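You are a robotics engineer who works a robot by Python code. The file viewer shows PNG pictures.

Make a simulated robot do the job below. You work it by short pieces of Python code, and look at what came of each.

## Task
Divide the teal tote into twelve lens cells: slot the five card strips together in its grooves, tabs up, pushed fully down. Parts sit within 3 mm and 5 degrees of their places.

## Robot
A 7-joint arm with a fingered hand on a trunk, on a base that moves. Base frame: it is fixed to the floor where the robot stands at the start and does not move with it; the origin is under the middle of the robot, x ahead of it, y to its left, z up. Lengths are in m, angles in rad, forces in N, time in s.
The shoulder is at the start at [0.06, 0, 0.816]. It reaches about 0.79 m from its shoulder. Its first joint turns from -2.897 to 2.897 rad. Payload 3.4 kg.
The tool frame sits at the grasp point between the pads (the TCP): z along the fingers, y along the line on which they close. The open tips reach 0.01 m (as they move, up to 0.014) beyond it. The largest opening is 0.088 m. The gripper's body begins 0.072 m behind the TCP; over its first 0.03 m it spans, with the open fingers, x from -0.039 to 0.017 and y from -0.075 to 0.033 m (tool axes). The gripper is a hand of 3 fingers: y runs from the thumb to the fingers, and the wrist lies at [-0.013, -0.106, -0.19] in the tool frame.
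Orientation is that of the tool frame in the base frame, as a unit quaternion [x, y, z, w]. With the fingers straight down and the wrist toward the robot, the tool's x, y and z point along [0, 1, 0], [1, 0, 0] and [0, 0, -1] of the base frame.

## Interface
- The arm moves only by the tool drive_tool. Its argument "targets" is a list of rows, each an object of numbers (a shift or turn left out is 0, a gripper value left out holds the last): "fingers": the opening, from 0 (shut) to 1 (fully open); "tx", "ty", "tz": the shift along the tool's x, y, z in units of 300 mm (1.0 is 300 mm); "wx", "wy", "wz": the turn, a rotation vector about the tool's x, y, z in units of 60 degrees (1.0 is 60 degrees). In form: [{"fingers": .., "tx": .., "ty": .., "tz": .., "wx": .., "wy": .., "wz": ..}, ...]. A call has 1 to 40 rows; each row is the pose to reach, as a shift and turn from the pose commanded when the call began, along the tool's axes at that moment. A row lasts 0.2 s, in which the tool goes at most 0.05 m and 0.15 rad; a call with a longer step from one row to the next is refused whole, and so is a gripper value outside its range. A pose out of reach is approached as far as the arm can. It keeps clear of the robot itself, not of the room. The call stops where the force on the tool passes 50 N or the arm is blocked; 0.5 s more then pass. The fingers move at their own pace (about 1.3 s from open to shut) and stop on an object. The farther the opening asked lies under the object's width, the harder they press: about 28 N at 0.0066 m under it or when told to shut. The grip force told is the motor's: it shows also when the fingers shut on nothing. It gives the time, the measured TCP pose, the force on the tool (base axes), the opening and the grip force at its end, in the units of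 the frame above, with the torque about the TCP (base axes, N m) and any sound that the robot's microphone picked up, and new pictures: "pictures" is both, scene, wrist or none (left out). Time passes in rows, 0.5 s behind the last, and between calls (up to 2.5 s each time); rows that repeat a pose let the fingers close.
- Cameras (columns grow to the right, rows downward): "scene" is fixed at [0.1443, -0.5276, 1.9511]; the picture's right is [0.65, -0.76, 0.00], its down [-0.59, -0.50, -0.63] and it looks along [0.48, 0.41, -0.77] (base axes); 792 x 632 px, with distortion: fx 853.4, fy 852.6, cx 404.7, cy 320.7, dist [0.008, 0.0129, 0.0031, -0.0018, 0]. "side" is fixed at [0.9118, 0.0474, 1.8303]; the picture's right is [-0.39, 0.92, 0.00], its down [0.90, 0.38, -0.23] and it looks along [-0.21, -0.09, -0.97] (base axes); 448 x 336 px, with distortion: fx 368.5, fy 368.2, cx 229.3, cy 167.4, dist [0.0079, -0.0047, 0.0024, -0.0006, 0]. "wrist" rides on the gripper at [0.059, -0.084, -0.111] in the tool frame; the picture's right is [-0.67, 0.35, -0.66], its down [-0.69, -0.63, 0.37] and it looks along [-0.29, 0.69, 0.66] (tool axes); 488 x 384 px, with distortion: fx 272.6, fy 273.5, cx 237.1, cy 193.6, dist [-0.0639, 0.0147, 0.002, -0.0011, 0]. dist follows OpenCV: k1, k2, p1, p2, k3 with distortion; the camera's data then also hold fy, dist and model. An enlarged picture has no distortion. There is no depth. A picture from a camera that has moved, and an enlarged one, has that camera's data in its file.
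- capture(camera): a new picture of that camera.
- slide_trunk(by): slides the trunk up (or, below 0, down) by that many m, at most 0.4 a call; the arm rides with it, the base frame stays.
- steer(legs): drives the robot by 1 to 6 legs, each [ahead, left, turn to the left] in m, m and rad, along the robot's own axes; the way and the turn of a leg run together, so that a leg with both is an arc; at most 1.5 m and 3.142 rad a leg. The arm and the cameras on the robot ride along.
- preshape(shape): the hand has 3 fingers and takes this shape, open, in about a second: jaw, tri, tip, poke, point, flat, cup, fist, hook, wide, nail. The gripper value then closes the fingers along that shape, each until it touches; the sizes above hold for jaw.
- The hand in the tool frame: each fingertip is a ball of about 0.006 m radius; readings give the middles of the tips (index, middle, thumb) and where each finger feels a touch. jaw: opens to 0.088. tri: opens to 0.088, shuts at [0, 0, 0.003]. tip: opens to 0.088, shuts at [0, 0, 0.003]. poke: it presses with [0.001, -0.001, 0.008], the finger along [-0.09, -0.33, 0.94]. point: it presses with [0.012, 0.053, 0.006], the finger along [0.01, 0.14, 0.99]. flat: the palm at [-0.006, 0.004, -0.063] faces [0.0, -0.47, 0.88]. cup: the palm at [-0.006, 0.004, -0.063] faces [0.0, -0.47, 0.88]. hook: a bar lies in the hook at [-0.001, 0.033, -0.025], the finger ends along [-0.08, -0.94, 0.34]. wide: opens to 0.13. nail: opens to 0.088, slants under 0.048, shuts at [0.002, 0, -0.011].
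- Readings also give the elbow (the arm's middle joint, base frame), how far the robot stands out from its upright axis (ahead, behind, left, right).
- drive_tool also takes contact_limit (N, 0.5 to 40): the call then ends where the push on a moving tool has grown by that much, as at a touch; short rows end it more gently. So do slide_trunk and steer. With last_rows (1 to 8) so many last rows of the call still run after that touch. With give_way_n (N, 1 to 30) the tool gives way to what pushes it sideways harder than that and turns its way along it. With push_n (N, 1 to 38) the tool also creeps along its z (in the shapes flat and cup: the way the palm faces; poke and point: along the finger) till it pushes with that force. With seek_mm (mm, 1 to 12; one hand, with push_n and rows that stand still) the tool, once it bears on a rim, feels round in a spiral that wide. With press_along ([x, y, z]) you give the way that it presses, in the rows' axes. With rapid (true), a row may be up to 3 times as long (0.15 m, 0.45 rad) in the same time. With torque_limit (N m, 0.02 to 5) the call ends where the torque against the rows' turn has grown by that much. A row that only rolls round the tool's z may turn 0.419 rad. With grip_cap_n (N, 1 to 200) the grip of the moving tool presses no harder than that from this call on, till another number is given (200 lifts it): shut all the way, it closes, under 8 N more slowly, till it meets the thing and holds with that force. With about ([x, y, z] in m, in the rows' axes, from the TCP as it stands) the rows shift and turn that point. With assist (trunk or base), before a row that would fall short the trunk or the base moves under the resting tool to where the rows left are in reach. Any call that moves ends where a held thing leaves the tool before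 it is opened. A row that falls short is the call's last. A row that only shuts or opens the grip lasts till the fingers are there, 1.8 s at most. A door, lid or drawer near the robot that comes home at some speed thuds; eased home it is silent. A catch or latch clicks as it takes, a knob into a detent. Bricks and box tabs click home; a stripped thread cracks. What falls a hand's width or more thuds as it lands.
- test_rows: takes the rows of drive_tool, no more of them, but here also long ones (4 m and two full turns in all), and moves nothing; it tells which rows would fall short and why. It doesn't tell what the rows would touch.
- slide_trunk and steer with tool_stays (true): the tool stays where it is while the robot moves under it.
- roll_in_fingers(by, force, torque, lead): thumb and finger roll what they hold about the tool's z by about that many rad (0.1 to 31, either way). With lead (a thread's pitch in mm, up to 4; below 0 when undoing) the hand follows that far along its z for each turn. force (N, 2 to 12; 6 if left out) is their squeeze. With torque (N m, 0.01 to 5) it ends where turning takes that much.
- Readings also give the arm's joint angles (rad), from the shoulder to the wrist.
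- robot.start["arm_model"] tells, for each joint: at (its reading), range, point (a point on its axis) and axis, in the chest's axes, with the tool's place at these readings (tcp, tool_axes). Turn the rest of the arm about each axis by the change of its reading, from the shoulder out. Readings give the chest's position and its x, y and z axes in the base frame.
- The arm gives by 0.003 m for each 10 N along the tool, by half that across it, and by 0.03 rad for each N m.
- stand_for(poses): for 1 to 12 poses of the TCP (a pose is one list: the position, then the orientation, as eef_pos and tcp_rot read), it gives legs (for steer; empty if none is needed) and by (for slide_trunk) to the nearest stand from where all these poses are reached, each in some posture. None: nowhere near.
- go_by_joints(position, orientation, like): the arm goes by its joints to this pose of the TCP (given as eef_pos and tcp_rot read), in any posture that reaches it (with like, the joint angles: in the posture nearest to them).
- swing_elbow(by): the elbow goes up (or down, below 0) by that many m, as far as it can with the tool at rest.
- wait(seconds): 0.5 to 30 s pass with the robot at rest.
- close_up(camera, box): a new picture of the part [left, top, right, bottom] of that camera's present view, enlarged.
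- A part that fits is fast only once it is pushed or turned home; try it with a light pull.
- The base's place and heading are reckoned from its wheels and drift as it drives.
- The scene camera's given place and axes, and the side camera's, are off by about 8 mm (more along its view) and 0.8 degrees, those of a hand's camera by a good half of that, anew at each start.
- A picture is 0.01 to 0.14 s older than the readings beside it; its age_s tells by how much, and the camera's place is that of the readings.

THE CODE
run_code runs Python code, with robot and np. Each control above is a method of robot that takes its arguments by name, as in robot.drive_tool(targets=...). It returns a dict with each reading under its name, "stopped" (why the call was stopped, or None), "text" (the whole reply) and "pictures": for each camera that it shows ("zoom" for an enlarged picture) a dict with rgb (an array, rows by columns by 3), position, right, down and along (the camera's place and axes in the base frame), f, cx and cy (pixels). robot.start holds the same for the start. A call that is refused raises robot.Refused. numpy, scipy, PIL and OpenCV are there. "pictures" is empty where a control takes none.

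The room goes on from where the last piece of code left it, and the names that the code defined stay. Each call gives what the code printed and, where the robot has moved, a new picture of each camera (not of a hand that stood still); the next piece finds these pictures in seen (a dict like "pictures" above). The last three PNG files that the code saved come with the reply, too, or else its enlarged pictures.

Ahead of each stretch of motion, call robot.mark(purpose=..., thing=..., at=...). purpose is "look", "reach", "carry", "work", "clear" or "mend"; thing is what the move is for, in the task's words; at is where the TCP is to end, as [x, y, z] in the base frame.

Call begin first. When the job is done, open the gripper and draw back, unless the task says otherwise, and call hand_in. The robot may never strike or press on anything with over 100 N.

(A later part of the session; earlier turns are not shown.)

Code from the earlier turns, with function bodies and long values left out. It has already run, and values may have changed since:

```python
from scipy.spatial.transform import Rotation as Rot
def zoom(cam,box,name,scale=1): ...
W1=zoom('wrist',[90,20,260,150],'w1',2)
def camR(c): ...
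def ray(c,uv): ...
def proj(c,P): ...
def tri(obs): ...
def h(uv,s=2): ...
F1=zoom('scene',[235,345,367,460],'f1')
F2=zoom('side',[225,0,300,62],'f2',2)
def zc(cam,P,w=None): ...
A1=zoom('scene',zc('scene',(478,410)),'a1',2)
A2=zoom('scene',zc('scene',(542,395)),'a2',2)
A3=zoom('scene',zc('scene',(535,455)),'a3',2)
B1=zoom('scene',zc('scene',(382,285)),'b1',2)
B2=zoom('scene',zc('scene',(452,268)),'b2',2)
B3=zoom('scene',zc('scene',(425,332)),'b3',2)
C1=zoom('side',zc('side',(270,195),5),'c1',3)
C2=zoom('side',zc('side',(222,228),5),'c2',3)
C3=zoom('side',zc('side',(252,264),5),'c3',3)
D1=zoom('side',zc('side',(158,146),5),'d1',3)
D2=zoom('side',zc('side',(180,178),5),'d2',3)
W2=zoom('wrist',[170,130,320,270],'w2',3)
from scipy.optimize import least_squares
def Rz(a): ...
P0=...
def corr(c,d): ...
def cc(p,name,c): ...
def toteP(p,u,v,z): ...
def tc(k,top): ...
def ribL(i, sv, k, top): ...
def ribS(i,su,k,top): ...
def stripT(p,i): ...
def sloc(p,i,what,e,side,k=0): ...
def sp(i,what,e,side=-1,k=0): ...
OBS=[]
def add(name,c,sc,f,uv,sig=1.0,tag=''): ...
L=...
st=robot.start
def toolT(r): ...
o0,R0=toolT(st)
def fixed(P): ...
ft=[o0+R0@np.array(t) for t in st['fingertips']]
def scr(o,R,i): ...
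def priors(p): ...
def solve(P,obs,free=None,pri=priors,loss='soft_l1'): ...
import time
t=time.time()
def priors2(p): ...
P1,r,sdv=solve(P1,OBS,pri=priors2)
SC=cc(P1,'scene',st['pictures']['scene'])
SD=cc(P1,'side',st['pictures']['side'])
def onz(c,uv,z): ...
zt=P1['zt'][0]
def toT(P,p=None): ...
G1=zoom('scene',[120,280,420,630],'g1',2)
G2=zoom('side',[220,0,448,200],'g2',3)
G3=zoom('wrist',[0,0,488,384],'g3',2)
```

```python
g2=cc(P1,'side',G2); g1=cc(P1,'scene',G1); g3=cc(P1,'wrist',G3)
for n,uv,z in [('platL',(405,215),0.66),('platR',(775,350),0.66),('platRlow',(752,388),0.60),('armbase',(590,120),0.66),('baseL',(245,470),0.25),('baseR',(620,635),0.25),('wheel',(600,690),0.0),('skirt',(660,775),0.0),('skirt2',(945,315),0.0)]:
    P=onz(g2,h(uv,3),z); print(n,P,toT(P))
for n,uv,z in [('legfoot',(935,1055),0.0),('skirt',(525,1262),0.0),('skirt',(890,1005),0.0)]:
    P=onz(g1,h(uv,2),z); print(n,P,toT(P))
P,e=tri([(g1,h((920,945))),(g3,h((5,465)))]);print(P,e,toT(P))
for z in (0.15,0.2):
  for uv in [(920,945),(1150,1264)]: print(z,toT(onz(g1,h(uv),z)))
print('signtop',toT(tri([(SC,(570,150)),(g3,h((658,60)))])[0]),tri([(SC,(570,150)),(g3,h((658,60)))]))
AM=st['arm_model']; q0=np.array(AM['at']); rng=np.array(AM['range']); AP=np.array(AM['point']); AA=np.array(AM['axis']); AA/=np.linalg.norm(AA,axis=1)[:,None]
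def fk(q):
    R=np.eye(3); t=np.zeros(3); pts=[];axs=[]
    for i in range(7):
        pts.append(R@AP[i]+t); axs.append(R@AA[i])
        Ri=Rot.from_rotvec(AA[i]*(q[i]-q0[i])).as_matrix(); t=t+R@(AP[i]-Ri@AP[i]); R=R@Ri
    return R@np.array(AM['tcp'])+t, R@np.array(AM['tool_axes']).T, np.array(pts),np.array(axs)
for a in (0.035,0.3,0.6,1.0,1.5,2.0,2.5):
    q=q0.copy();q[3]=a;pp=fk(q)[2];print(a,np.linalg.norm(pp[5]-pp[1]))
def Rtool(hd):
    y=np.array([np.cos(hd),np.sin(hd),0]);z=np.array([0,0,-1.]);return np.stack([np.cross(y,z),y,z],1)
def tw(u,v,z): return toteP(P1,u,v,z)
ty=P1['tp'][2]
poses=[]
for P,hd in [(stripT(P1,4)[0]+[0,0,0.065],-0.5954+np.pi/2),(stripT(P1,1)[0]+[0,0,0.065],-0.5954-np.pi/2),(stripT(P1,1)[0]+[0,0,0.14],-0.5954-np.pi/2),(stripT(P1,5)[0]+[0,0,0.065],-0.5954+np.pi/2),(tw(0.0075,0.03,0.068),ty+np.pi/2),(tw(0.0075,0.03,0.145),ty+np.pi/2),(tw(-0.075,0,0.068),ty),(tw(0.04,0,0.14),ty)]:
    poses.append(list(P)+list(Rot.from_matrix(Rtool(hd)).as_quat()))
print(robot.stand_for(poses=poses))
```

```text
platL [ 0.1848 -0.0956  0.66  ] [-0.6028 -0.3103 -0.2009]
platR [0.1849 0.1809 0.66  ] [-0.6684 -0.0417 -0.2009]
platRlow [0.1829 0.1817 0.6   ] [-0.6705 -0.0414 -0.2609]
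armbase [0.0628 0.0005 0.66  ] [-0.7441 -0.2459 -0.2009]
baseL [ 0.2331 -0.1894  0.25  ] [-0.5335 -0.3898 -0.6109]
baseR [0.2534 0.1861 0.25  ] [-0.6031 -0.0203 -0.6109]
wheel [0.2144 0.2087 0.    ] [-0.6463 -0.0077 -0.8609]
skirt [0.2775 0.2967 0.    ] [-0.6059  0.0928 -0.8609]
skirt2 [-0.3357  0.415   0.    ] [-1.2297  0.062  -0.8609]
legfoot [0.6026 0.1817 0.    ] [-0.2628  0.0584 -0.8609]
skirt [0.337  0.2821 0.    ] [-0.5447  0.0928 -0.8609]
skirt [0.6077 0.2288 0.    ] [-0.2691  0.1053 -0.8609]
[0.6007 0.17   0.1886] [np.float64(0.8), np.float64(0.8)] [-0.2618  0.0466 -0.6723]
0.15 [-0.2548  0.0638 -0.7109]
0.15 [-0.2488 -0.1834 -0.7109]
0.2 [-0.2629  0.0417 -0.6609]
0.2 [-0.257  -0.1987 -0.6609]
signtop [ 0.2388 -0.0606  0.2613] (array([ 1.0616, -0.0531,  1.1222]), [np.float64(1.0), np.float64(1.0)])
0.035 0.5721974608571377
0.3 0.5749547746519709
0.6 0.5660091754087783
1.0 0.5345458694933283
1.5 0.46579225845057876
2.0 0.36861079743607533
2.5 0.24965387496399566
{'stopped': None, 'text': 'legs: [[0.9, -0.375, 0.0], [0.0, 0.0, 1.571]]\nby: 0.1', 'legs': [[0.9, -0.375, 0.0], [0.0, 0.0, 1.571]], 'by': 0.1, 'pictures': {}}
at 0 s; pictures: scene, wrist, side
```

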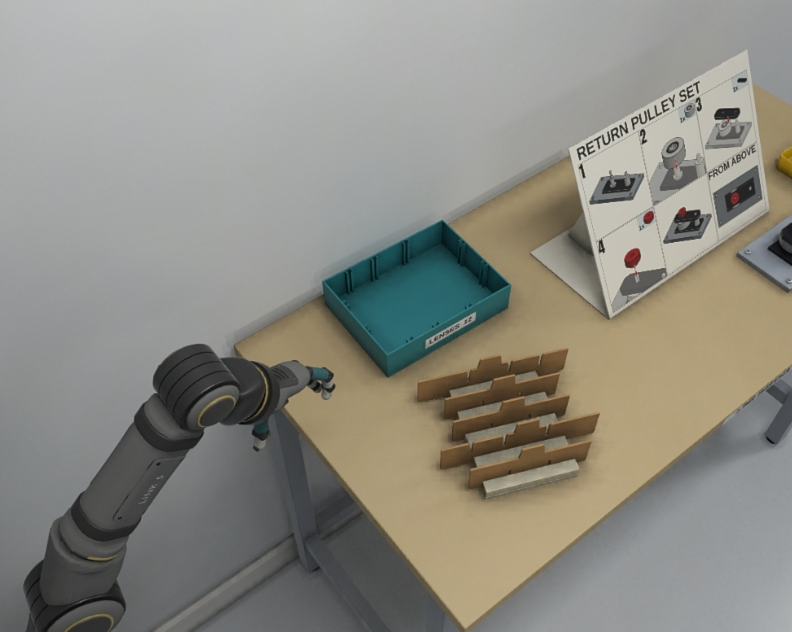

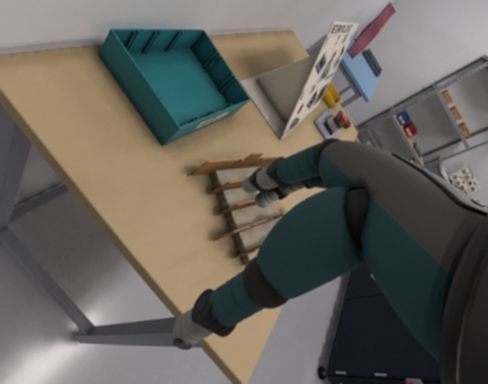

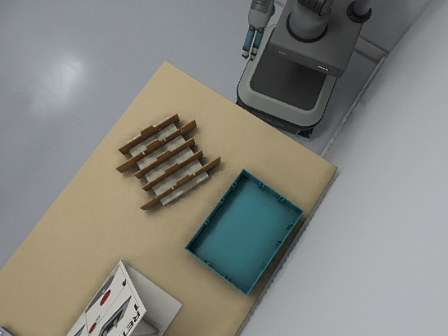

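```python
def ik(q,P,R,it=30,null=0.02):
    q=q.copy(); mid=rng.mean(1); half=(rng[:,1]-rng[:,0])/2
    for k in range(it):
        p,Rr,pts,axs=fk(q); e=np.r_[P-p,0.3*Rot.from_matrix(R@Rr.T).as_rotvec()]
        J=np.vstack([np.cross(axs,p-pts).T,0.3*axs.T]); Jp=J.T@np.linalg.inv(J@J.T+1e-5*np.eye(6))
        g=-((q-mid)/half)**5/half*null*(k<it-5)
        dq=Jp@e+(np.eye(7)-Jp@J)@g; dq*=min(1,0.3/(np.abs(dq).max()+1e-9)); q=np.clip(q+dq,rng[:,0],rng[:,1])
    return q,np.linalg.norm(e)
TH=np.radians(-10.9)
def sim(a,b,hd,dz,way,verbose=True,qs=None):
    base=Rz(TH)@np.array([a,b,0])+[0,0,0.8156+dz]; Rb=Rz(hd)
    q=(q0 if qs is None else qs).copy(); p,R,_,_=fk(q); Pc=Rb@p+base; yv=Rb@R[:,1]; hc=np.arctan2(yv[1],yv[0])
    for n,P,H in way:
        mxb=-9;worst=0
        for s in np.linspace(0,1,9)[1:]:
            q,e=ik(q,Rb.T@(Pc+(P-Pc)*s-base),Rb.T@Rtool(hc+(H-hc)*s),it=14,null=0.1); worst=max(worst,e)
            pts=fk(q)[2]; el=Rz(-TH)@(Rb@pts[3]+base); mxb=max(mxb,el[1])
        Pc,hc=P,H
        print('%-8s'%n,np.round(q,2),'err %.4f'%worst,'elbow',np.round(el,2),'maxb %.2f'%mxb)
hr=-0.5954
def rk(i,z): return stripT(P1,i)[0]+[0,0,z]
way=[('p4',rk(4,.065),hr+np.pi/2),('up',rk(4,.15),hr+np.pi/2),('hov',tw(.0075,.03,.15),ty+np.pi/2),('pl',tw(.0075,.03,.068),ty+np.pi/2),
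('p1h',rk(1,.11),hr-np.pi/2),('p1',rk(1,.065),hr-np.pi/2),('up',rk(1,.15),hr-np.pi/2),('hov',tw(.0075,-.03,.15),ty+np.pi/2),('pl',tw(.0075,-.03,.068),ty+np.pi/2),
('p2',rk(2,.065),hr+np.pi/2),('pl',tw(.04,0,.068),ty),('p3',rk(3,.065),hr+np.pi/2),('pl',tw(-.025,0,.068),ty),('p5',rk(5,.065),hr+np.pi/2),('pl',tw(-.075,0,.068),ty)]
for dz in (0.12,0.2,0.28):
    print(dz); sim(0.275,0.04,TH,dz,way)
```

```text
0.12
p4       [ 0.51  0.45 -0.04  1.33  0.66  1.48 -1.81] err 0.0000 elbow [ 0.46 -0.03  1.15] maxb 0.02
up       [ 0.58  0.47  0.08  1.04  0.61  1.68 -1.62] err 0.0000 elbow [ 0.46 -0.04  1.15] maxb -0.03
hov      [-0.13  0.89  0.33  0.38  0.35  1.64 -1.14] err 0.0000 elbow [0.55 0.08 1.07] maxb 0.08
pl       [-0.01  0.74  0.39  0.94  0.37  1.3  -1.31] err 0.0000 elbow [0.53 0.05 1.11] maxb 0.07
p1h      [-0.33  0.76 -0.4   0.75 -0.34  1.93  1.9 ] err 0.0000 elbow [0.53 0.09 1.1 ] maxb 0.10
p1       [-0.44  0.76 -0.55  0.95 -0.23  1.77  1.94] err 0.0000 elbow [0.52 0.11 1.11] maxb 0.11
up       [-0.29  0.94 -0.68  0.31 -0.12  2.01  1.72] err 0.0430 elbow [0.56 0.08 1.07] maxb 0.11
hov      [-0.16  0.73 -0.18  0.65  0.77  1.67 -1.37] err 0.0000 elbow [0.53 0.07 1.11] maxb 0.12
pl       [-0.14  0.65 -0.08  1.04  0.7   1.4  -1.55] err 0.0000 elbow [0.52 0.06 1.12] maxb 0.07
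p2       [ 0.24  0.45 -0.17  1.36  0.73  1.39 -1.7 ] err 0.0000 elbow [0.47 0.   1.16] maxb 0.05
pl       [-0.71  0.46 -0.44  1.38 -0.09  0.74  0.47] err 0.0000 elbow [0.45 0.12 1.16] maxb 0.12
p3       [ 0.33  0.44 -0.16  1.36  0.72  1.44 -1.77] err 0.0000 elbow [ 0.47 -0.01  1.16] maxb 0.09
pl       [-0.51  0.2  -0.06  1.69 -0.45  0.72  0.77] err 0.0000 elbow [0.41 0.08 1.18] maxb 0.08
p5       [ 0.41  0.5  -0.3   1.29  0.76  1.59 -1.93] err 0.0000 elbow [ 0.47 -0.03  1.15] maxb 0.06
pl       [-0.17  0.05  0.37  1.88 -0.55  0.73  0.91] err 0.0000 elbow [0.38 0.06 1.19] maxb 0.06
0.2
p4       [ 0.48  0.53 -0.07  1.49  0.7   1.31 -1.96] err 0.0000 elbow [ 0.48 -0.04  1.22] maxb 0.02
up       [ 0.54  0.45  0.01  1.32  0.64  1.48 -1.79] err 0.0000 elbow [ 0.46 -0.03  1.24] maxb -0.03
hov      [-0.07  0.73  0.28  0.93  0.45  1.32 -1.34] err 0.0000 elbow [0.53 0.06 1.19] maxb 0.06
pl       [-0.02  0.77  0.31  1.13  0.45  1.11 -1.46] err 0.0000 elbow [0.54 0.05 1.18] maxb 0.06
p1h      [-0.62  0.87 -0.89  1.05  0.02  1.66  1.86] err 0.0000 elbow [0.52 0.14 1.17] maxb 0.15
p1       [-0.65  0.92 -0.89  1.14  0.06  1.55  1.89] err 0.0000 elbow [0.53 0.15 1.16] maxb 0.15
up       [-0.6   0.86 -0.94  0.93  0.04  1.77  1.79] err 0.0000 elbow [0.53 0.14 1.17] maxb 0.15
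hov      [-0.2   0.65 -0.2   1.04  0.77  1.43 -1.57] err 0.0000 elbow [0.52 0.07 1.2 ] maxb 0.15
pl       [-0.16  0.7  -0.11  1.22  0.76  1.23 -1.71] err 0.0000 elbow [0.53 0.07 1.19] maxb 0.07
p2       [ 0.21  0.52 -0.2   1.51  0.8   1.23 -1.87] err 0.0000 elbow [ 0.49 -0.    1.22] maxb 0.06
pl       [-0.94  0.62 -0.75  1.53  0.26  0.53  0.28] err 0.0000 elbow [0.46 0.17 1.21] maxb 0.17
p3       [ 0.35  0.52 -0.12  1.51  0.75  1.26 -1.92] err 0.0000 elbow [ 0.48 -0.02  1.23] maxb 0.13
pl       [-0.97  0.35 -0.58  1.83 -0.26  0.46  0.72] err 0.0000 elbow [0.42 0.12 1.25] maxb 0.12
p5       [ 0.49  0.56 -0.18  1.45  0.73  1.39 -2.05] err 0.0000 elbow [ 0.48 -0.04  1.22] maxb 0.09
pl       [-0.47  0.16  0.06  2.02 -0.75  0.53  1.16] err 0.0000 elbow [0.4  0.08 1.27] maxb 0.08
0.28
p4       [ 0.48  0.66 -0.07  1.55  0.76  1.16 -2.1 ] err 0.0000 elbow [ 0.5  -0.05  1.28] maxb 0.02
up       [ 0.53  0.52 -0.01  1.48  0.67  1.3  -1.94] err 0.0000 elbow [ 0.47 -0.04  1.3 ] maxb -0.04
hov      [-0.07  0.76  0.23  1.13  0.51  1.13 -1.49] err 0.0000 elbow [0.54 0.06 1.26] maxb 0.06
pl       [-0.04  0.88  0.27  1.21  0.51  0.96 -1.6 ] err 0.0000 elbow [0.56 0.06 1.24] maxb 0.06
p1h      [-0.81  1.25 -1.37  1.19  0.55  1.56  1.66] err 0.0000 elbow [0.53 0.2  1.17] maxb 0.24
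p1       [-0.78  1.23 -1.19  1.22  0.46  1.45  1.76] err 0.0000 elbow [0.54 0.19 1.17] maxb 0.20
up       [-0.75  1.06 -1.19  1.14  0.31  1.59  1.74] err 0.0000 elbow [0.53 0.18 1.21] maxb 0.19
hov      [-0.03  0.7   0.09  1.22  0.63  1.2  -1.65] err 0.0000 elbow [0.53 0.05 1.27] maxb 0.20
pl       [ 0.01  0.82  0.15  1.3   0.63  1.03 -1.76] err 0.0000 elbow [0.55 0.04 1.25] maxb 0.05
p2       [ 0.43  0.65  0.09  1.57  0.71  1.01 -1.94] err 0.0000 elbow [ 0.51 -0.03  1.28] maxb 0.03
pl       [-0.98  0.82 -0.81  1.59  0.62  0.38  0.06] err 0.0000 elbow [0.47 0.2  1.26] maxb 0.20
p3       [ 0.61  0.66  0.22  1.57  0.61  1.03 -1.95] err 0.0000 elbow [ 0.49 -0.06  1.28] maxb 0.15
pl       [-1.24  0.69 -0.94  1.89  0.67  0.28  0.04] err 0.0000 elbow [0.42 0.2  1.28] maxb 0.20
p5       [ 0.92  0.73  0.41  1.51  0.41  1.11 -1.97] err 0.0000 elbow [ 0.47 -0.11  1.27] maxb 0.13
pl       [-1.54  0.7  -1.16  2.08  0.92  0.28 -0.12] err 0.0000 elbow [0.37 0.22 1.29] maxb 0.22
at 0 s; pictures: none, as the robot has not moved
```

```python
def show(r):
    print({k:r[k] for k in ['stopped','time_s','eef_pos','tcp_rot','force','ft_torque','gripper_width','gripper_force','fingertips','joint angles','elbow','robot x, y, heading','chest position'] if k in r})
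    extra=[l for l in r['text'].split('\n') if l.split(':')[0] not in ['time_s','eef_pos','tcp_rot','force','ft_torque','gripper_width','gripper_force','fingertips','joint angles','elbow','robot x, y, heading','chest position','shape','chest axes','stands out','trunk travel left (down, up)']]
    if extra: print(extra)
robot.mark(purpose='reach',thing='long card strip',at=[0.71,-0.175,1.11])
r=robot.slide_trunk(by=0.2,tool_stays=True); show(r)
r=robot.steer(legs=[[0.272,-0.005,-0.19]]); show(r)
R1=r
```

```text
{'stopped': None, 'time_s': 3.4, 'eef_pos': [0.4616, -0.0671, 1.1098], 'tcp_rot': [0.707, 0.707, 0.0, 0.002], 'force': [0.2, 0.5, 0.2], 'ft_torque': [0.02, 0.01, -0.02], 'gripper_width': 0.0874, 'gripper_force': 0.1, 'fingertips': [[0.0051, 0.0491, 0.0012], [-0.0089, 0.0499, 0.0037], [0.0002, -0.0494, 0.0007]], 'joint angles': [0.147, -0.155, -0.106, 1.763, 0.175, 0.909, -0.319], 'elbow': [0.0528, -0.0045, 1.2749], 'robot x, y, heading': [0.0012, 0.003, 0.004], 'chest position': [-0.0011, 0.0003, 1.014]}
{'stopped': None, 'time_s': 5.4, 'eef_pos': [0.7122, -0.1884, 1.1104], 'tcp_rot': [0.773, 0.635, 0.0, 0.002], 'force': [-0.9, 0.1, -0.2], 'ft_torque': [0.02, 0.0, 0.0], 'gripper_width': 0.0874, 'gripper_force': 0.1, 'fingertips': [[0.0051, 0.0491, 0.0012], [-0.0089, 0.0499, 0.0037], [0.0002, -0.0494, 0.0007]], 'joint angles': [0.147, -0.155, -0.106, 1.761, 0.173, 0.913, -0.318], 'elbow': [0.3229, -0.0463, 1.2754], 'robot x, y, heading': [0.277, -0.0348, -0.196], 'chest position': [0.2741, -0.0321, 1.0132]}
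at 5 s; pictures: scene, wrist, side
```

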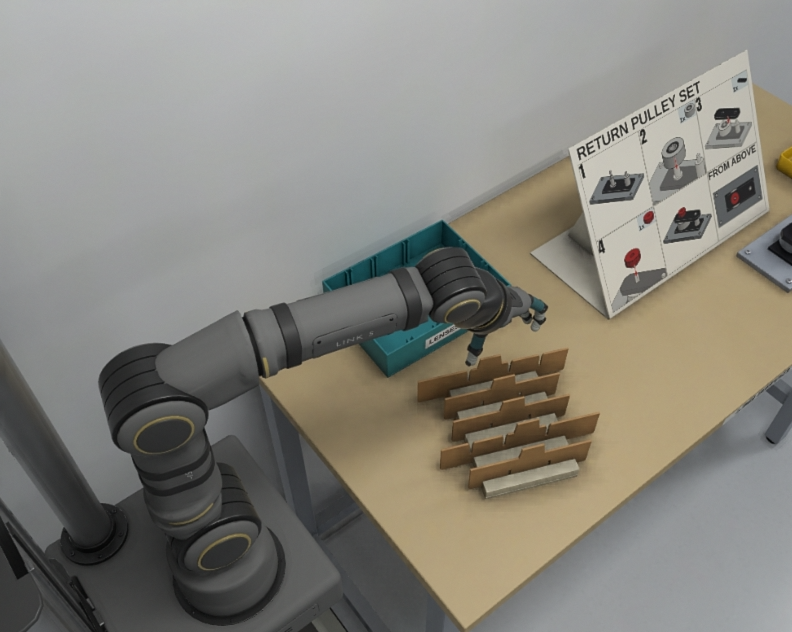

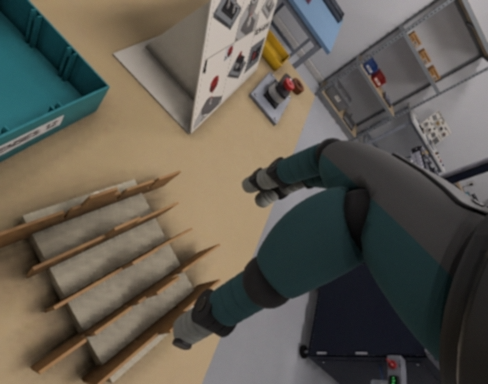

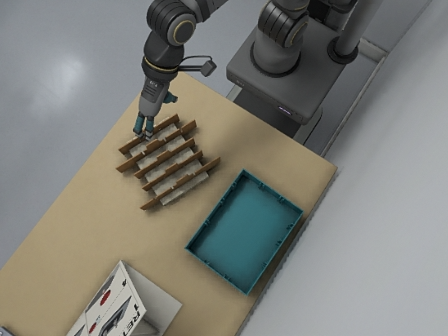

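```python
def zat(cam,P,k,name,sc=2):
    c={'scene':SC,'side':SD}[cam]; return zoom(cam,zc(cam,proj(c,P)[0],k),name,sc)
o1,Rr1=toolT(R1)
H1=zat('scene',o1+Rr1@[0,0,-0.04],6,'h1',2)
H2=zat('side',o1+Rr1@[0,0,-0.05],5,'h2',3)
H3=zoom('wrist',[0,150,280,384],'h3',3)
for c,n,s in ((H1,'scene',2),(H2,'side',3)):
    k=cc(P1,n,c)
    print([ (proj(k,o1+Rr1@np.array(t))[0]+.5)*s-.5 for t in list(R1['fingertips'])+[P1['scr'][:3],P1['scr'][3:]]])
```

```text
h1 5111.4 -207.3 322.4 (632, 792, 3)
h2 1821.2 590.9 459.5 (333, 448, 3)
h3 427.0 405.4 71.7 (385, 488, 3)
[array([1066.7506,  624.8484]), array([1160.155 ,  716.1459]), array([ 400.0648, 1111.7791]), array([808.3757, 238.5407]), array([980.363 , 401.1312])]
[array([563.049 , 940.0359]), array([481.985 , 896.8122]), array([948.382 , 366.4515]), array([633.0774, 386.2856]), array([471.8468, 283.8436])]
at 5 s; pictures: h1.png, h2.png, h3.png
```

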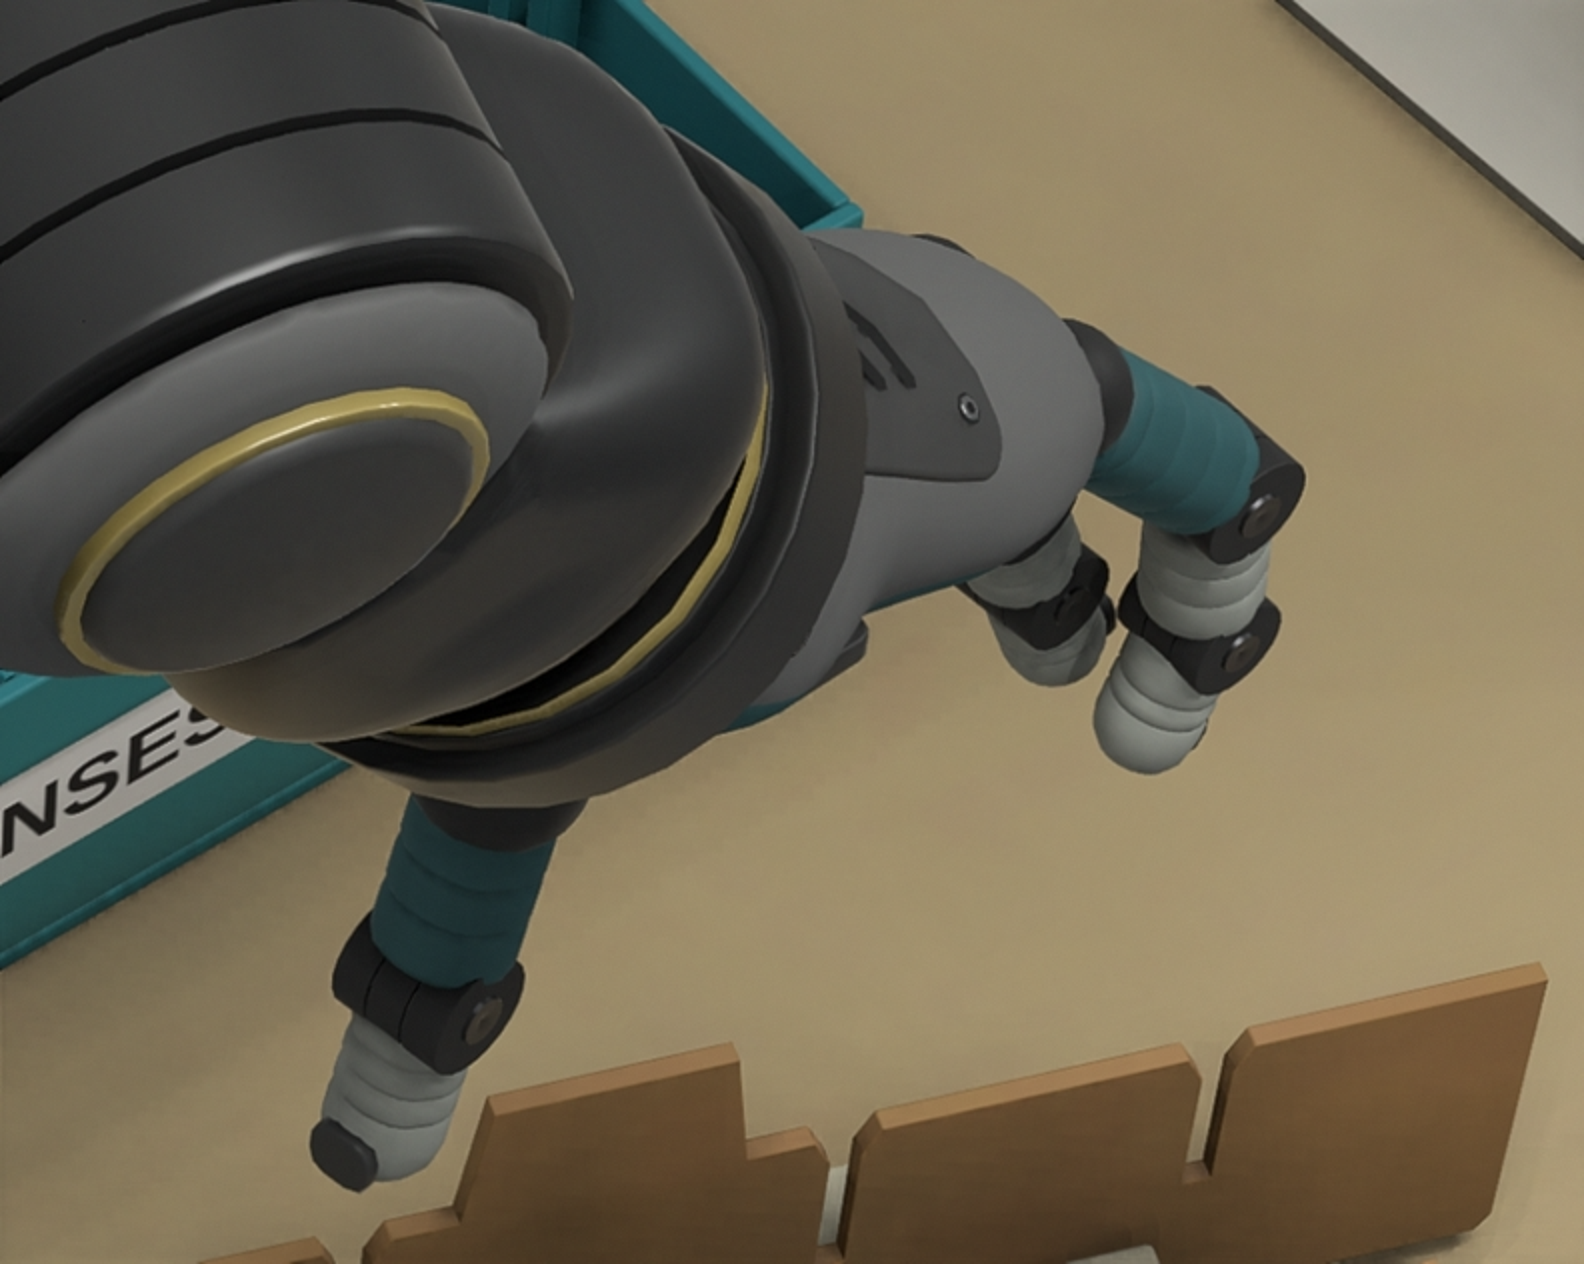

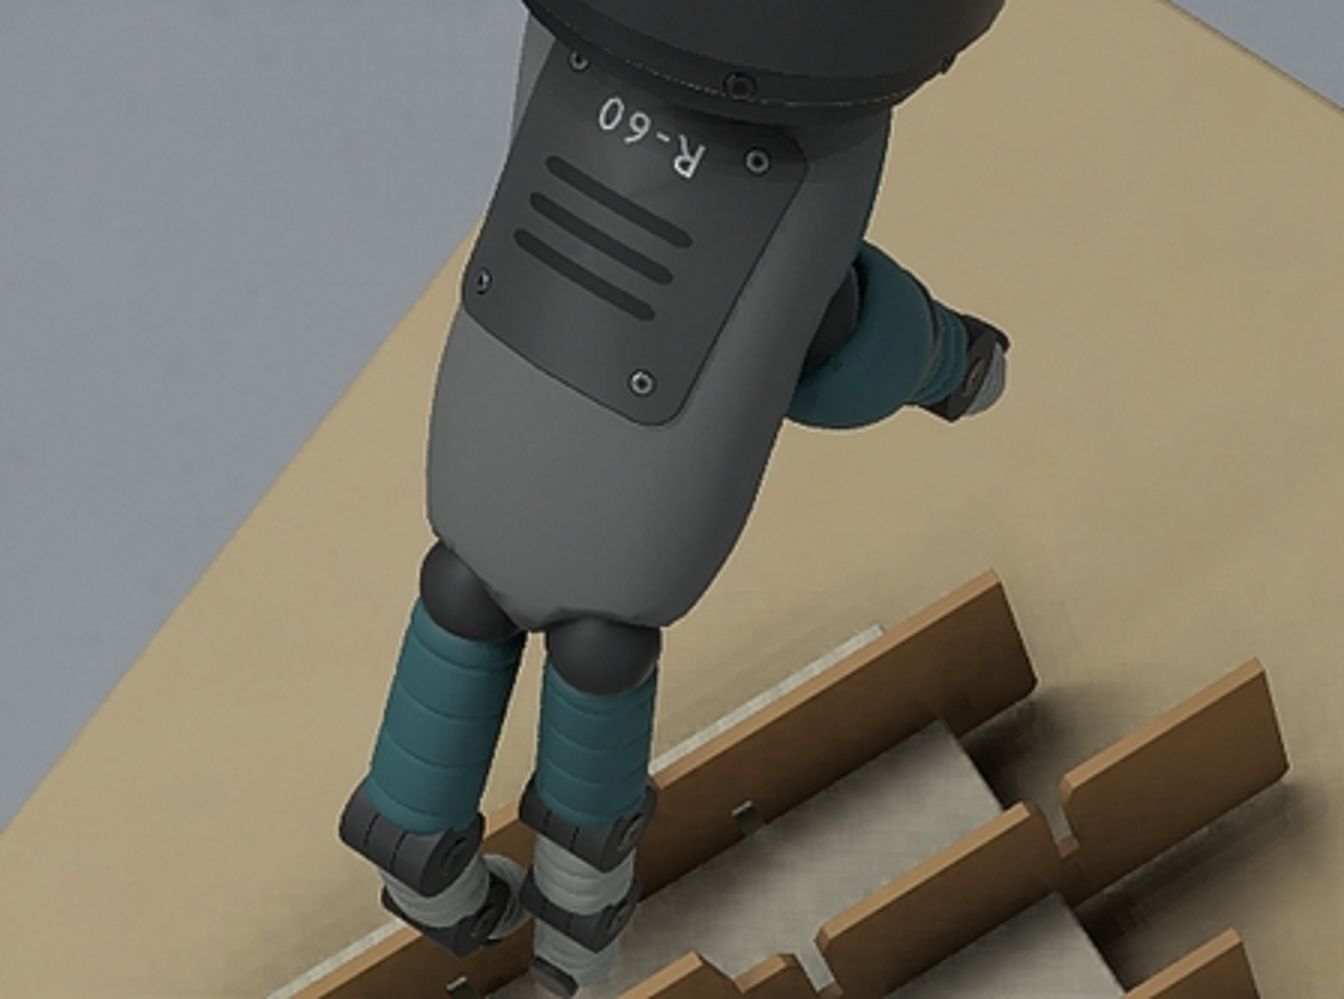

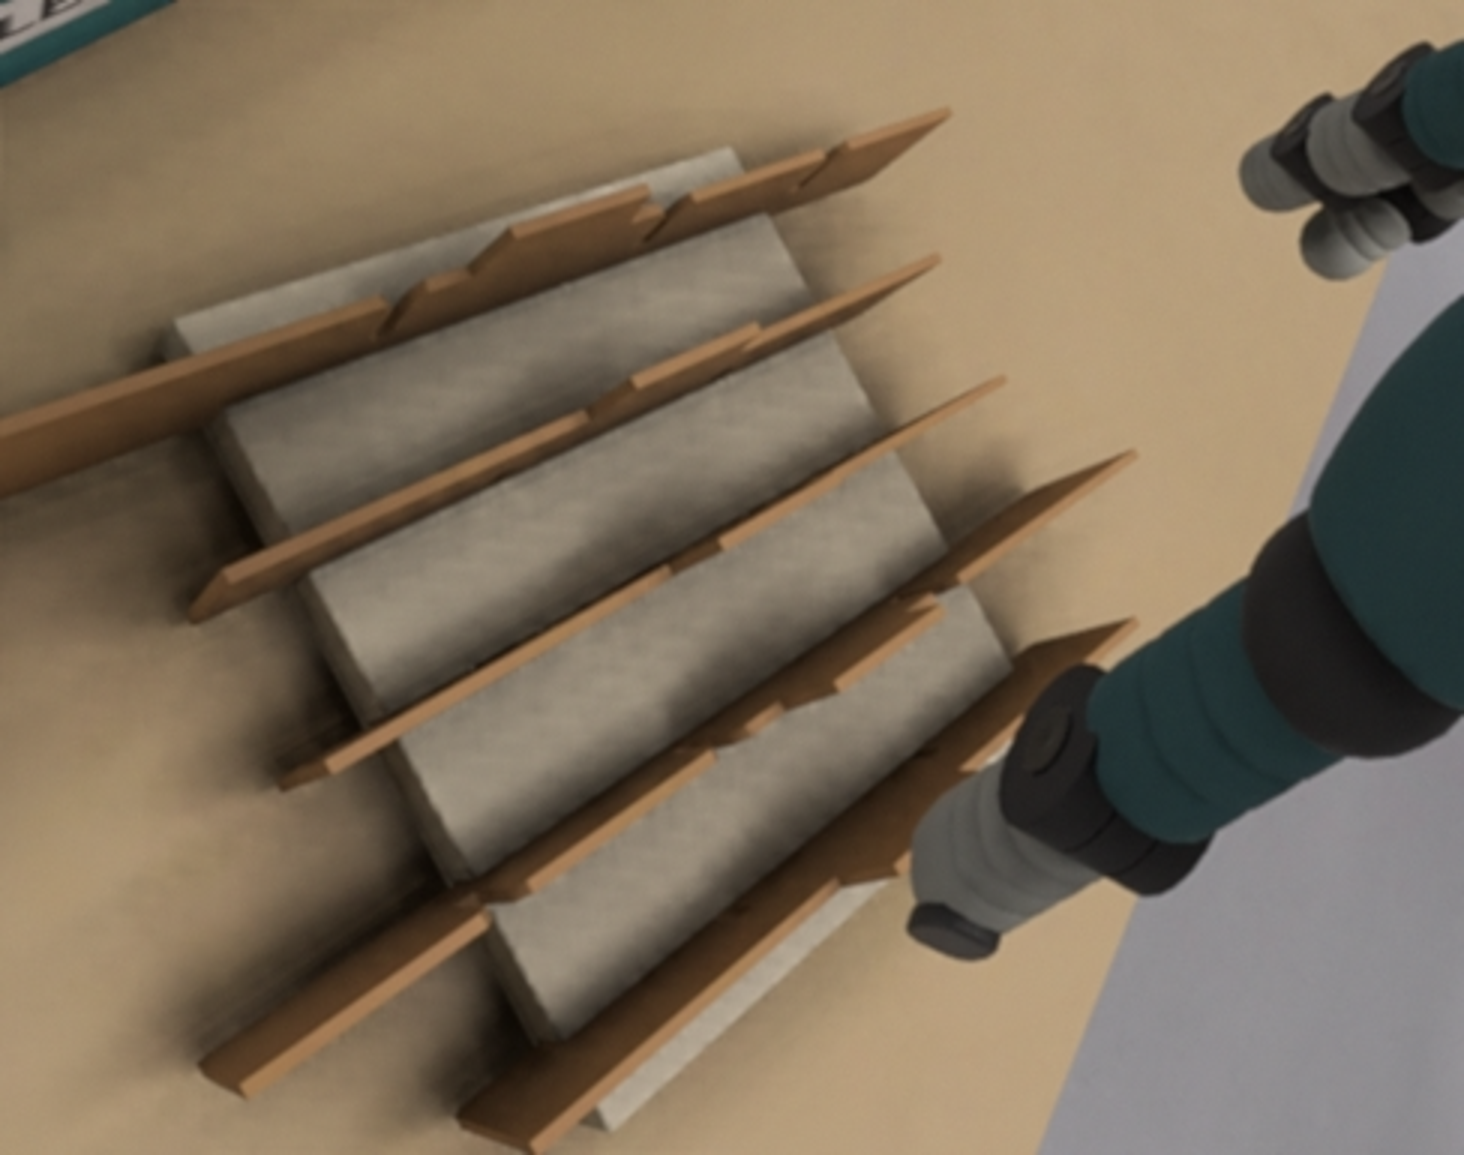

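```python
POSES={0:toolT(st),1:toolT(R1)}
BC=np.array([0.277,-0.035,0])
def pert(p,k):
    o=POSES[k][0]; e=p['e%d'%k]; Re=Rot.from_rotvec(e[3:]).as_matrix(); t=o+e[:3]-Re@o
    if k>0:
        D=Rz(p['dr'][2]); t=D@(t-BC)+BC+[p['dr'][0],p['dr'][1],0]; Re=D@Re
    return Re,t
def cc(p,name,c):
    if name.startswith('wrist'):
        k=int(name[5:] or 0); c=corr(c,p['cw'])
        if 'e%d'%k not in p: return c
        Re,t=pert(p,k); c['position']=Re@c['position']+t
        for a in ('right','down','along'): c[a]=Re@c[a]
        return c
    return corr(c,p[{'scene':'cs','side':'cd'}[name]])
def hp(k,v):
    def f(p):
        Re,t=pert(p,k); o,R=POSES[k]; vv=p['scr'][3*v:3*v+3] if isinstance(v,int) else (p['tipo'][3*v[0]:3*v[0]+3]+v[1] if isinstance(v,tuple) else np.array(v))
        return Re@(o+R@vv)+t
    return f
OBS=[o for o in OBS if o[5] not in('tip','scr')]
tips=[np.array(t) for t in st['fingertips']]
add('scene',F1,1,hp(0,(1,tips[1])),(534,274),2,'tip');add('scene',F1,1,hp(0,(0,tips[0])),(483,237),3,'tip');add('scene',F1,1,hp(0,(2,tips[2])),(170,548),4,'tip')
add('wrist',W2,3,hp(0,(1,tips[1])),(875,572),2,'tip');add('wrist',W2,3,hp(0,(0,tips[0])),(768,457),2,'tip')
add('scene',F1,1,hp(0,0),(271,113),1,'scr');add('scene',F1,1,hp(0,1),(360,185),1,'scr')
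add('side',F2,2,hp(0,0),(472,110),1,'scr');add('side',F2,2,hp(0,1),(344,67),1,'scr')
add('scene',H1,2,hp(1,1),(968,408),1,'scr');add('side',H2,3,hp(1,0),(642,383),1,'scr');add('side',H2,3,hp(1,1),(482,281),1,'scr')
add('scene',H1,2,hp(1,(1,tips[1])),(1148,719),2,'tip');add('scene',H1,2,hp(1,(0,tips[0])),(1053,631),3,'tip');add('scene',H1,2,hp(1,(2,tips[2])),(386,1120),3,'tip')
for f,uv in [(sp(1,'end',1,0),(949,111)),(sp(1,'tt',-1,0),(512,233)),(sp(1,'tt',1,0),(646,190)),(sp(2,'end',-1,0),(228,577)),(sp(2,'end',1,0),(939,258)),(sp(2,'tt',-1,0),(635,382)),(sp(2,'tt',1,0),(758,328)),(sp(3,'end',-1,0),(328,768)),(sp(3,'end',1,0),(1005,379)),
  (sp(4,'end',-1,0),(243,1090)),(sp(4,'end',1,0),(1136,453)),(sp(4,'tt',-1,0),(837,687)),(sp(4,'tt',1,0),(941,609)),(sp(5,'end',-1,0),(531,1148)),(sp(5,'end',1,0),(1137,620))]: add('wrist1',H3,3,f,uv,0.7,'w1')
H4=zoom('wrist',[0,10,180,170],'h4',3)
P2=dict(P1,e0=np.zeros(6),e1=np.zeros(6),dr=np.zeros(3),tipo=np.zeros(9))
def priors3(p):
    return np.concatenate([priors2(p),p['dr']/[.003,.003,.006],p['tipo']/0.0005]+[p[k]/[.0006,.0006,.0006,.0015,.0015,.0015] for k in p if k[0]=='e' and k[1:].isdigit()])
P2,r,sdv=solve(P2,OBS,pri=priors3)
def rep(P,r,sdv,keys=None,thr=2):
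    for k in keys or P: print(k,P[k],sdv.get(k))
    for j,o in enumerate(OBS):
        if 2*j<len(r) and np.abs(r[2*j:2*j+2]).max()>thr: print(j,o[0],o[5],o[3],r[2*j:2*j+2])
rep(P2,r,sdv,thr=1.3)
```

```text
h4 610.4 590.1 438.0 (385, 488, 3)
cs [-0.007  -0.005  -0.0074  0.0103  0.0047  0.0024] [0.0024 0.0013 0.0016 0.0009 0.0025 0.003 ]
cd [ 0.0012 -0.0006  0.0013  0.0043 -0.0021 -0.0073] [0.002  0.002  0.0013 0.0019 0.0015 0.0038]
cw [-0.0017  0.0012 -0.0023 -0.0025 -0.0038  0.0023] [0.0008 0.0007 0.0009 0.003  0.0029 0.003 ]
tp [ 0.8448  0.0626 -0.2402] [0.0011 0.0015 0.0039]
zt [0.86] [0.001]
td [0.2454 0.1853 0.0587 0.0027 0.0031] [0.0003 0.0003 0.0004 0.0002 0.0004]
g [-0.0751 -0.0252  0.0399] [0.0001 0.0001 0.0001]
gv [-0.0299  0.0301] [0.0001 0.0001]
rib [ 0.0058  0.0021  0.0059 -0.0002] [0.0001 0.0001 0.0001 0.0003]
sd [0.2383 0.1783 0.0539 0.0029 0.0218 0.016  0.019  0.0075] [0.0003 0.0002 0.0003 0.0001 0.0002 0.0001 0.0001 0.0001]
sl [-0.075  -0.025   0.04    0.002   0.0263] [0.0002 0.0001 0.0002 0.0001 0.0003]
ss [-0.03    0.03    0.0279] [0.0001 0.0001 0.0003]
ch [0.0021 0.0033] [0.0001 0.0002]
zs [0.0048] [0.0005]
s1 [ 0.7955 -0.1318 -0.5956 -0.0014 -0.0001] [0.0009 0.0014 0.004  0.0036 0.0009]
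s2 [ 0.773  -0.1649 -0.5955 -0.0035  0.0001] [0.0009 0.0013 0.004  0.0036 0.0009]
s3 [ 0.7506 -0.1981 -0.596  -0.0029 -0.0001] [0.001  0.0013 0.004  0.0035 0.0009]
s4 [ 0.7283 -0.2312 -0.5959 -0.0025 -0.0004] [0.001  0.0012 0.0039 0.0035 0.0009]
s5 [ 0.7057 -0.2643 -0.5966 -0.0045  0.0003] [0.0011 0.0012 0.004  0.0036 0.0009]
scr [ 0.0059  0.0013 -0.0947 -0.0192  0.001  -0.0934] [0.0006 0.0006 0.0009 0.0006 0.0006 0.0009]
e0 [ 0.0001 -0.0001 -0.     -0.0002  0.0034  0.0002] [0.0006 0.0006 0.0005 0.0013 0.0022 0.0014]
e1 [-0.      0.     -0.     -0.0006 -0.0058  0.    ] [0.0006 0.0006 0.0005 0.0013 0.0024 0.0014]
dr [-0.0005  0.0002  0.0007] [0.001  0.0014 0.0024]
tipo [ 0.0001  0.      0.0001 -0.0001  0.0002 -0.0003 -0.0001 -0.0002  0.0002] [0.0004 0.0004 0.0004 0.0004 0.0004 0.0005 0.0004 0.0004 0.0005]
74 side  [ 90.     222.3333] [ 1.1533 -1.7071]
164 side  [100.6667 305.    ] [0.62   1.3902]
184 wrist w0 [459.25 241.25] [ 2.5793 -0.1217]
191 wrist tip [291.3333 190.3333] [-1.6748  1.26  ]
200 scene tip [573.75 359.25] [ 1.6369 -1.735 ]
201 scene tip [526.25 315.25] [ 0.7396 -1.3068]
215 wrist1 w1 [313.3333 202.6667] [ 1.3261 -0.4045]
216 wrist1 w1 [176.6667 382.3333] [1.3479 0.6017]
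at 5 s; pictures: h4.png
```

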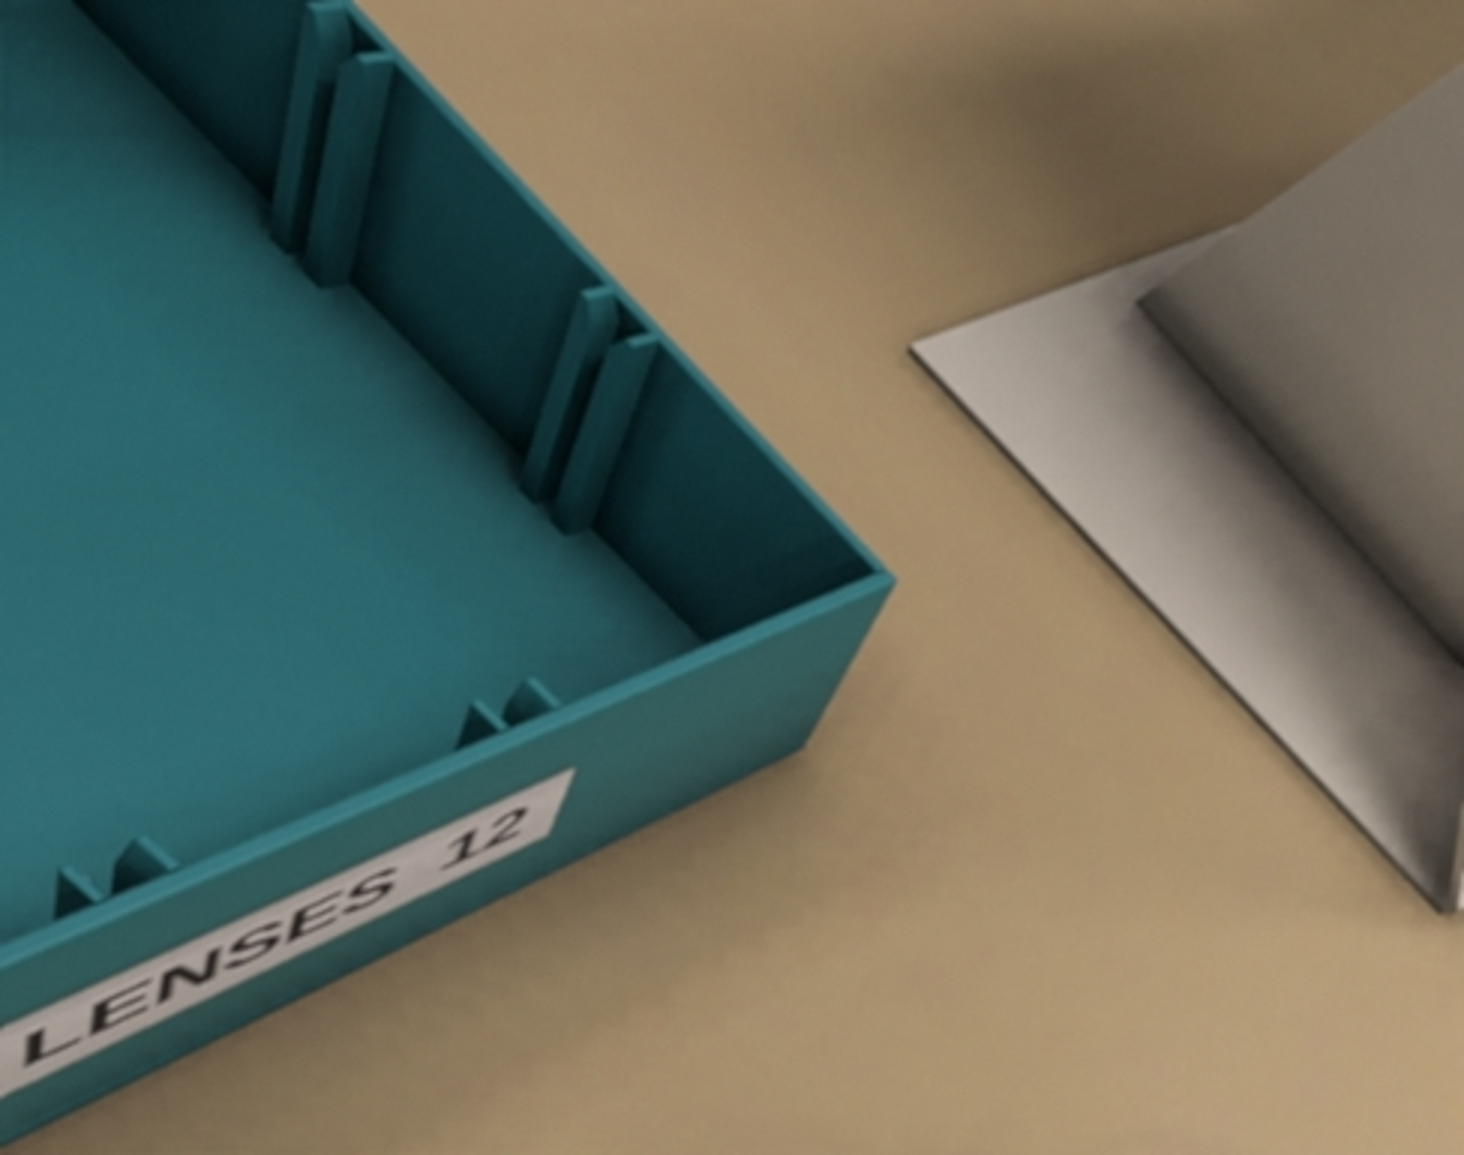

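```python
PP=P2
SC=cc(PP,'scene',st['pictures']['scene']); SD=cc(PP,'side',st['pictures']['side'])
CMD=list(toolT(R1)); GR=[1.0]
def mkrows(poses,fs):
    o,R=CMD; rows=[]
    for (P,Q),f in zip(poses,fs):
        t=R.T@(P-o)/0.3; w=Rot.from_matrix(R.T@Q).as_rotvec()/(np.pi/3)
        rows.append(dict(fingers=float(f),tx=float(t[0]),ty=float(t[1]),tz=float(t[2]),wx=float(w[0]),wy=float(w[1]),wz=float(w[2])))
    return rows
def line(P,Q,f=None,step=0.035,rstep=0.12,start=None,f0=None):
    o,R=start or CMD; w=Rot.from_matrix(Q@R.T).as_rotvec(); f0=GR[0] if f0 is None else f0; f=f0 if f is None else f
    n=max(1,int(np.ceil(1.25*max(np.linalg.norm(P-o)/step,np.linalg.norm(w)/rstep))))
    ss=np.arange(1,n+1)/n; ss=0.55*ss+0.45*(3*ss**2-2*ss**3)
    return [(o+(P-o)*s,Rot.from_rotvec(w*s).as_matrix()@R) for s in ss],[f0+(f-f0)*s for s in ss]
LOG=[]
def go(poses,fs,**kw):
    r=robot.drive_tool(targets=mkrows(poses,fs),**kw)
    if r['stopped']: CMD[:]=toolT(r)
    else: CMD[:]=poses[-1]
    GR[0]=fs[-1]; show(r); o,R=toolT(r); LOG.append((r,list(CMD)))
    print('meas-cmd',(o-CMD[0])*1000,Rot.from_matrix(R@CMD[1].T).as_rotvec()*1000)
    return r
def test(poses,fs): print(robot.test_rows(targets=mkrows(poses,fs))['text'])
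def w2r(P): # fitted world -> robot's reckoned frame
    return Rz(-PP['dr'][2])@(P-BC-[PP['dr'][0],PP['dr'][1],0])+BC
ZG=0.063
def grasp_pose(i,dz=0):
    o,R=stripT(PP,i); s0={1:-0.004,4:0.004}.get(i,-0.001)
    return w2r(o+R@[s0,0,ZG]+[0,0,dz]),Rtool(PP['s%d'%i][2]-PP['dr'][2]+(-np.pi/2 if i==1 else np.pi/2))
P,Q=grasp_pose(4,0.035); print(P)
ps,fs=line(P,Q,0.32); test(ps,fs)
robot.mark(purpose='reach',thing='long card strip',at=list(grasp_pose(4)[0]))
R2=go(ps,fs)
```

```text
[ 0.732  -0.2337  0.9628]
every row is in reach
fingertips at the last pose, as now bent (base frame): [[0.756, -0.19, 0.96], [0.769, -0.197, 0.959], [0.705, -0.274, 0.961]]
{'stopped': None, 'time_s': 8.7, 'eef_pos': [0.7326, -0.2327, 0.9612], 'tcp_rot': [0.295, 0.956, 0.0, -0.001], 'force': [-1.1, 0.1, -0.2], 'ft_torque': [0.02, 0.0, 0.02], 'gripper_width': 0.0253, 'gripper_force': 0.1, 'fingertips': [[0.0051, 0.0191, 0.0035], [-0.0087, 0.0194, 0.0024], [0.0, -0.02, 0.0034]], 'joint angles': [0.323, 0.476, -0.216, 1.468, 0.759, 1.374, -1.908], 'elbow': [0.4594, -0.1217, 1.2303], 'robot x, y, heading': [0.2769, -0.0348, -0.196], 'chest position': [0.2751, -0.0308, 1.013]}
["joints allow a turn about the tool's z of: [1.222, -1.047]"]
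meas-cmd [ 0.55    1.0344 -1.6284] [ 0.5875  1.9107 -1.9846]
at 9 s; pictures: scene, wrist, side
```

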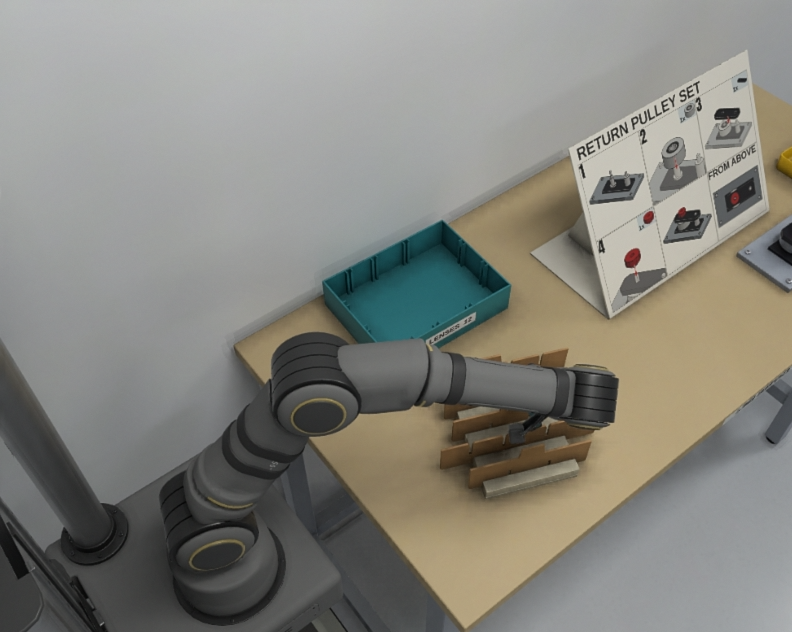

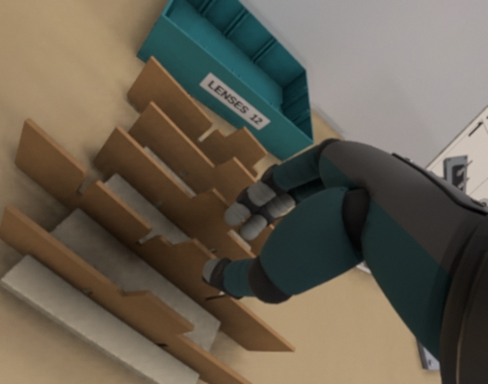

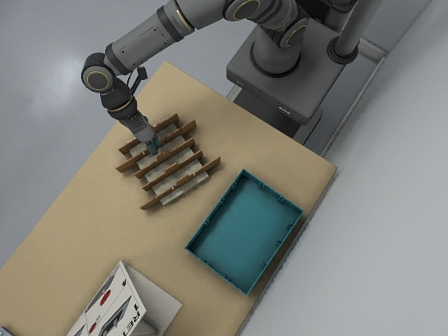

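```python
POSES[2]=toolT(R2)
J1=zoom('wrist',[0,90,300,384],'j1',3)
J2=zoom('wrist',[110,0,330,175],'j2',3)
J3=zat('side',POSES[2][0]+[0,0,0.03],5,'j3',3)
```

```text
j1 339.7 339.7 135.8 (385, 488, 3)
j2 572.2 281.3 424.2 (385, 488, 3)
j3 1821.2 624.0 322.2 (333, 448, 3)
at 9 s; pictures: j1.png, j2.png, j3.png
```

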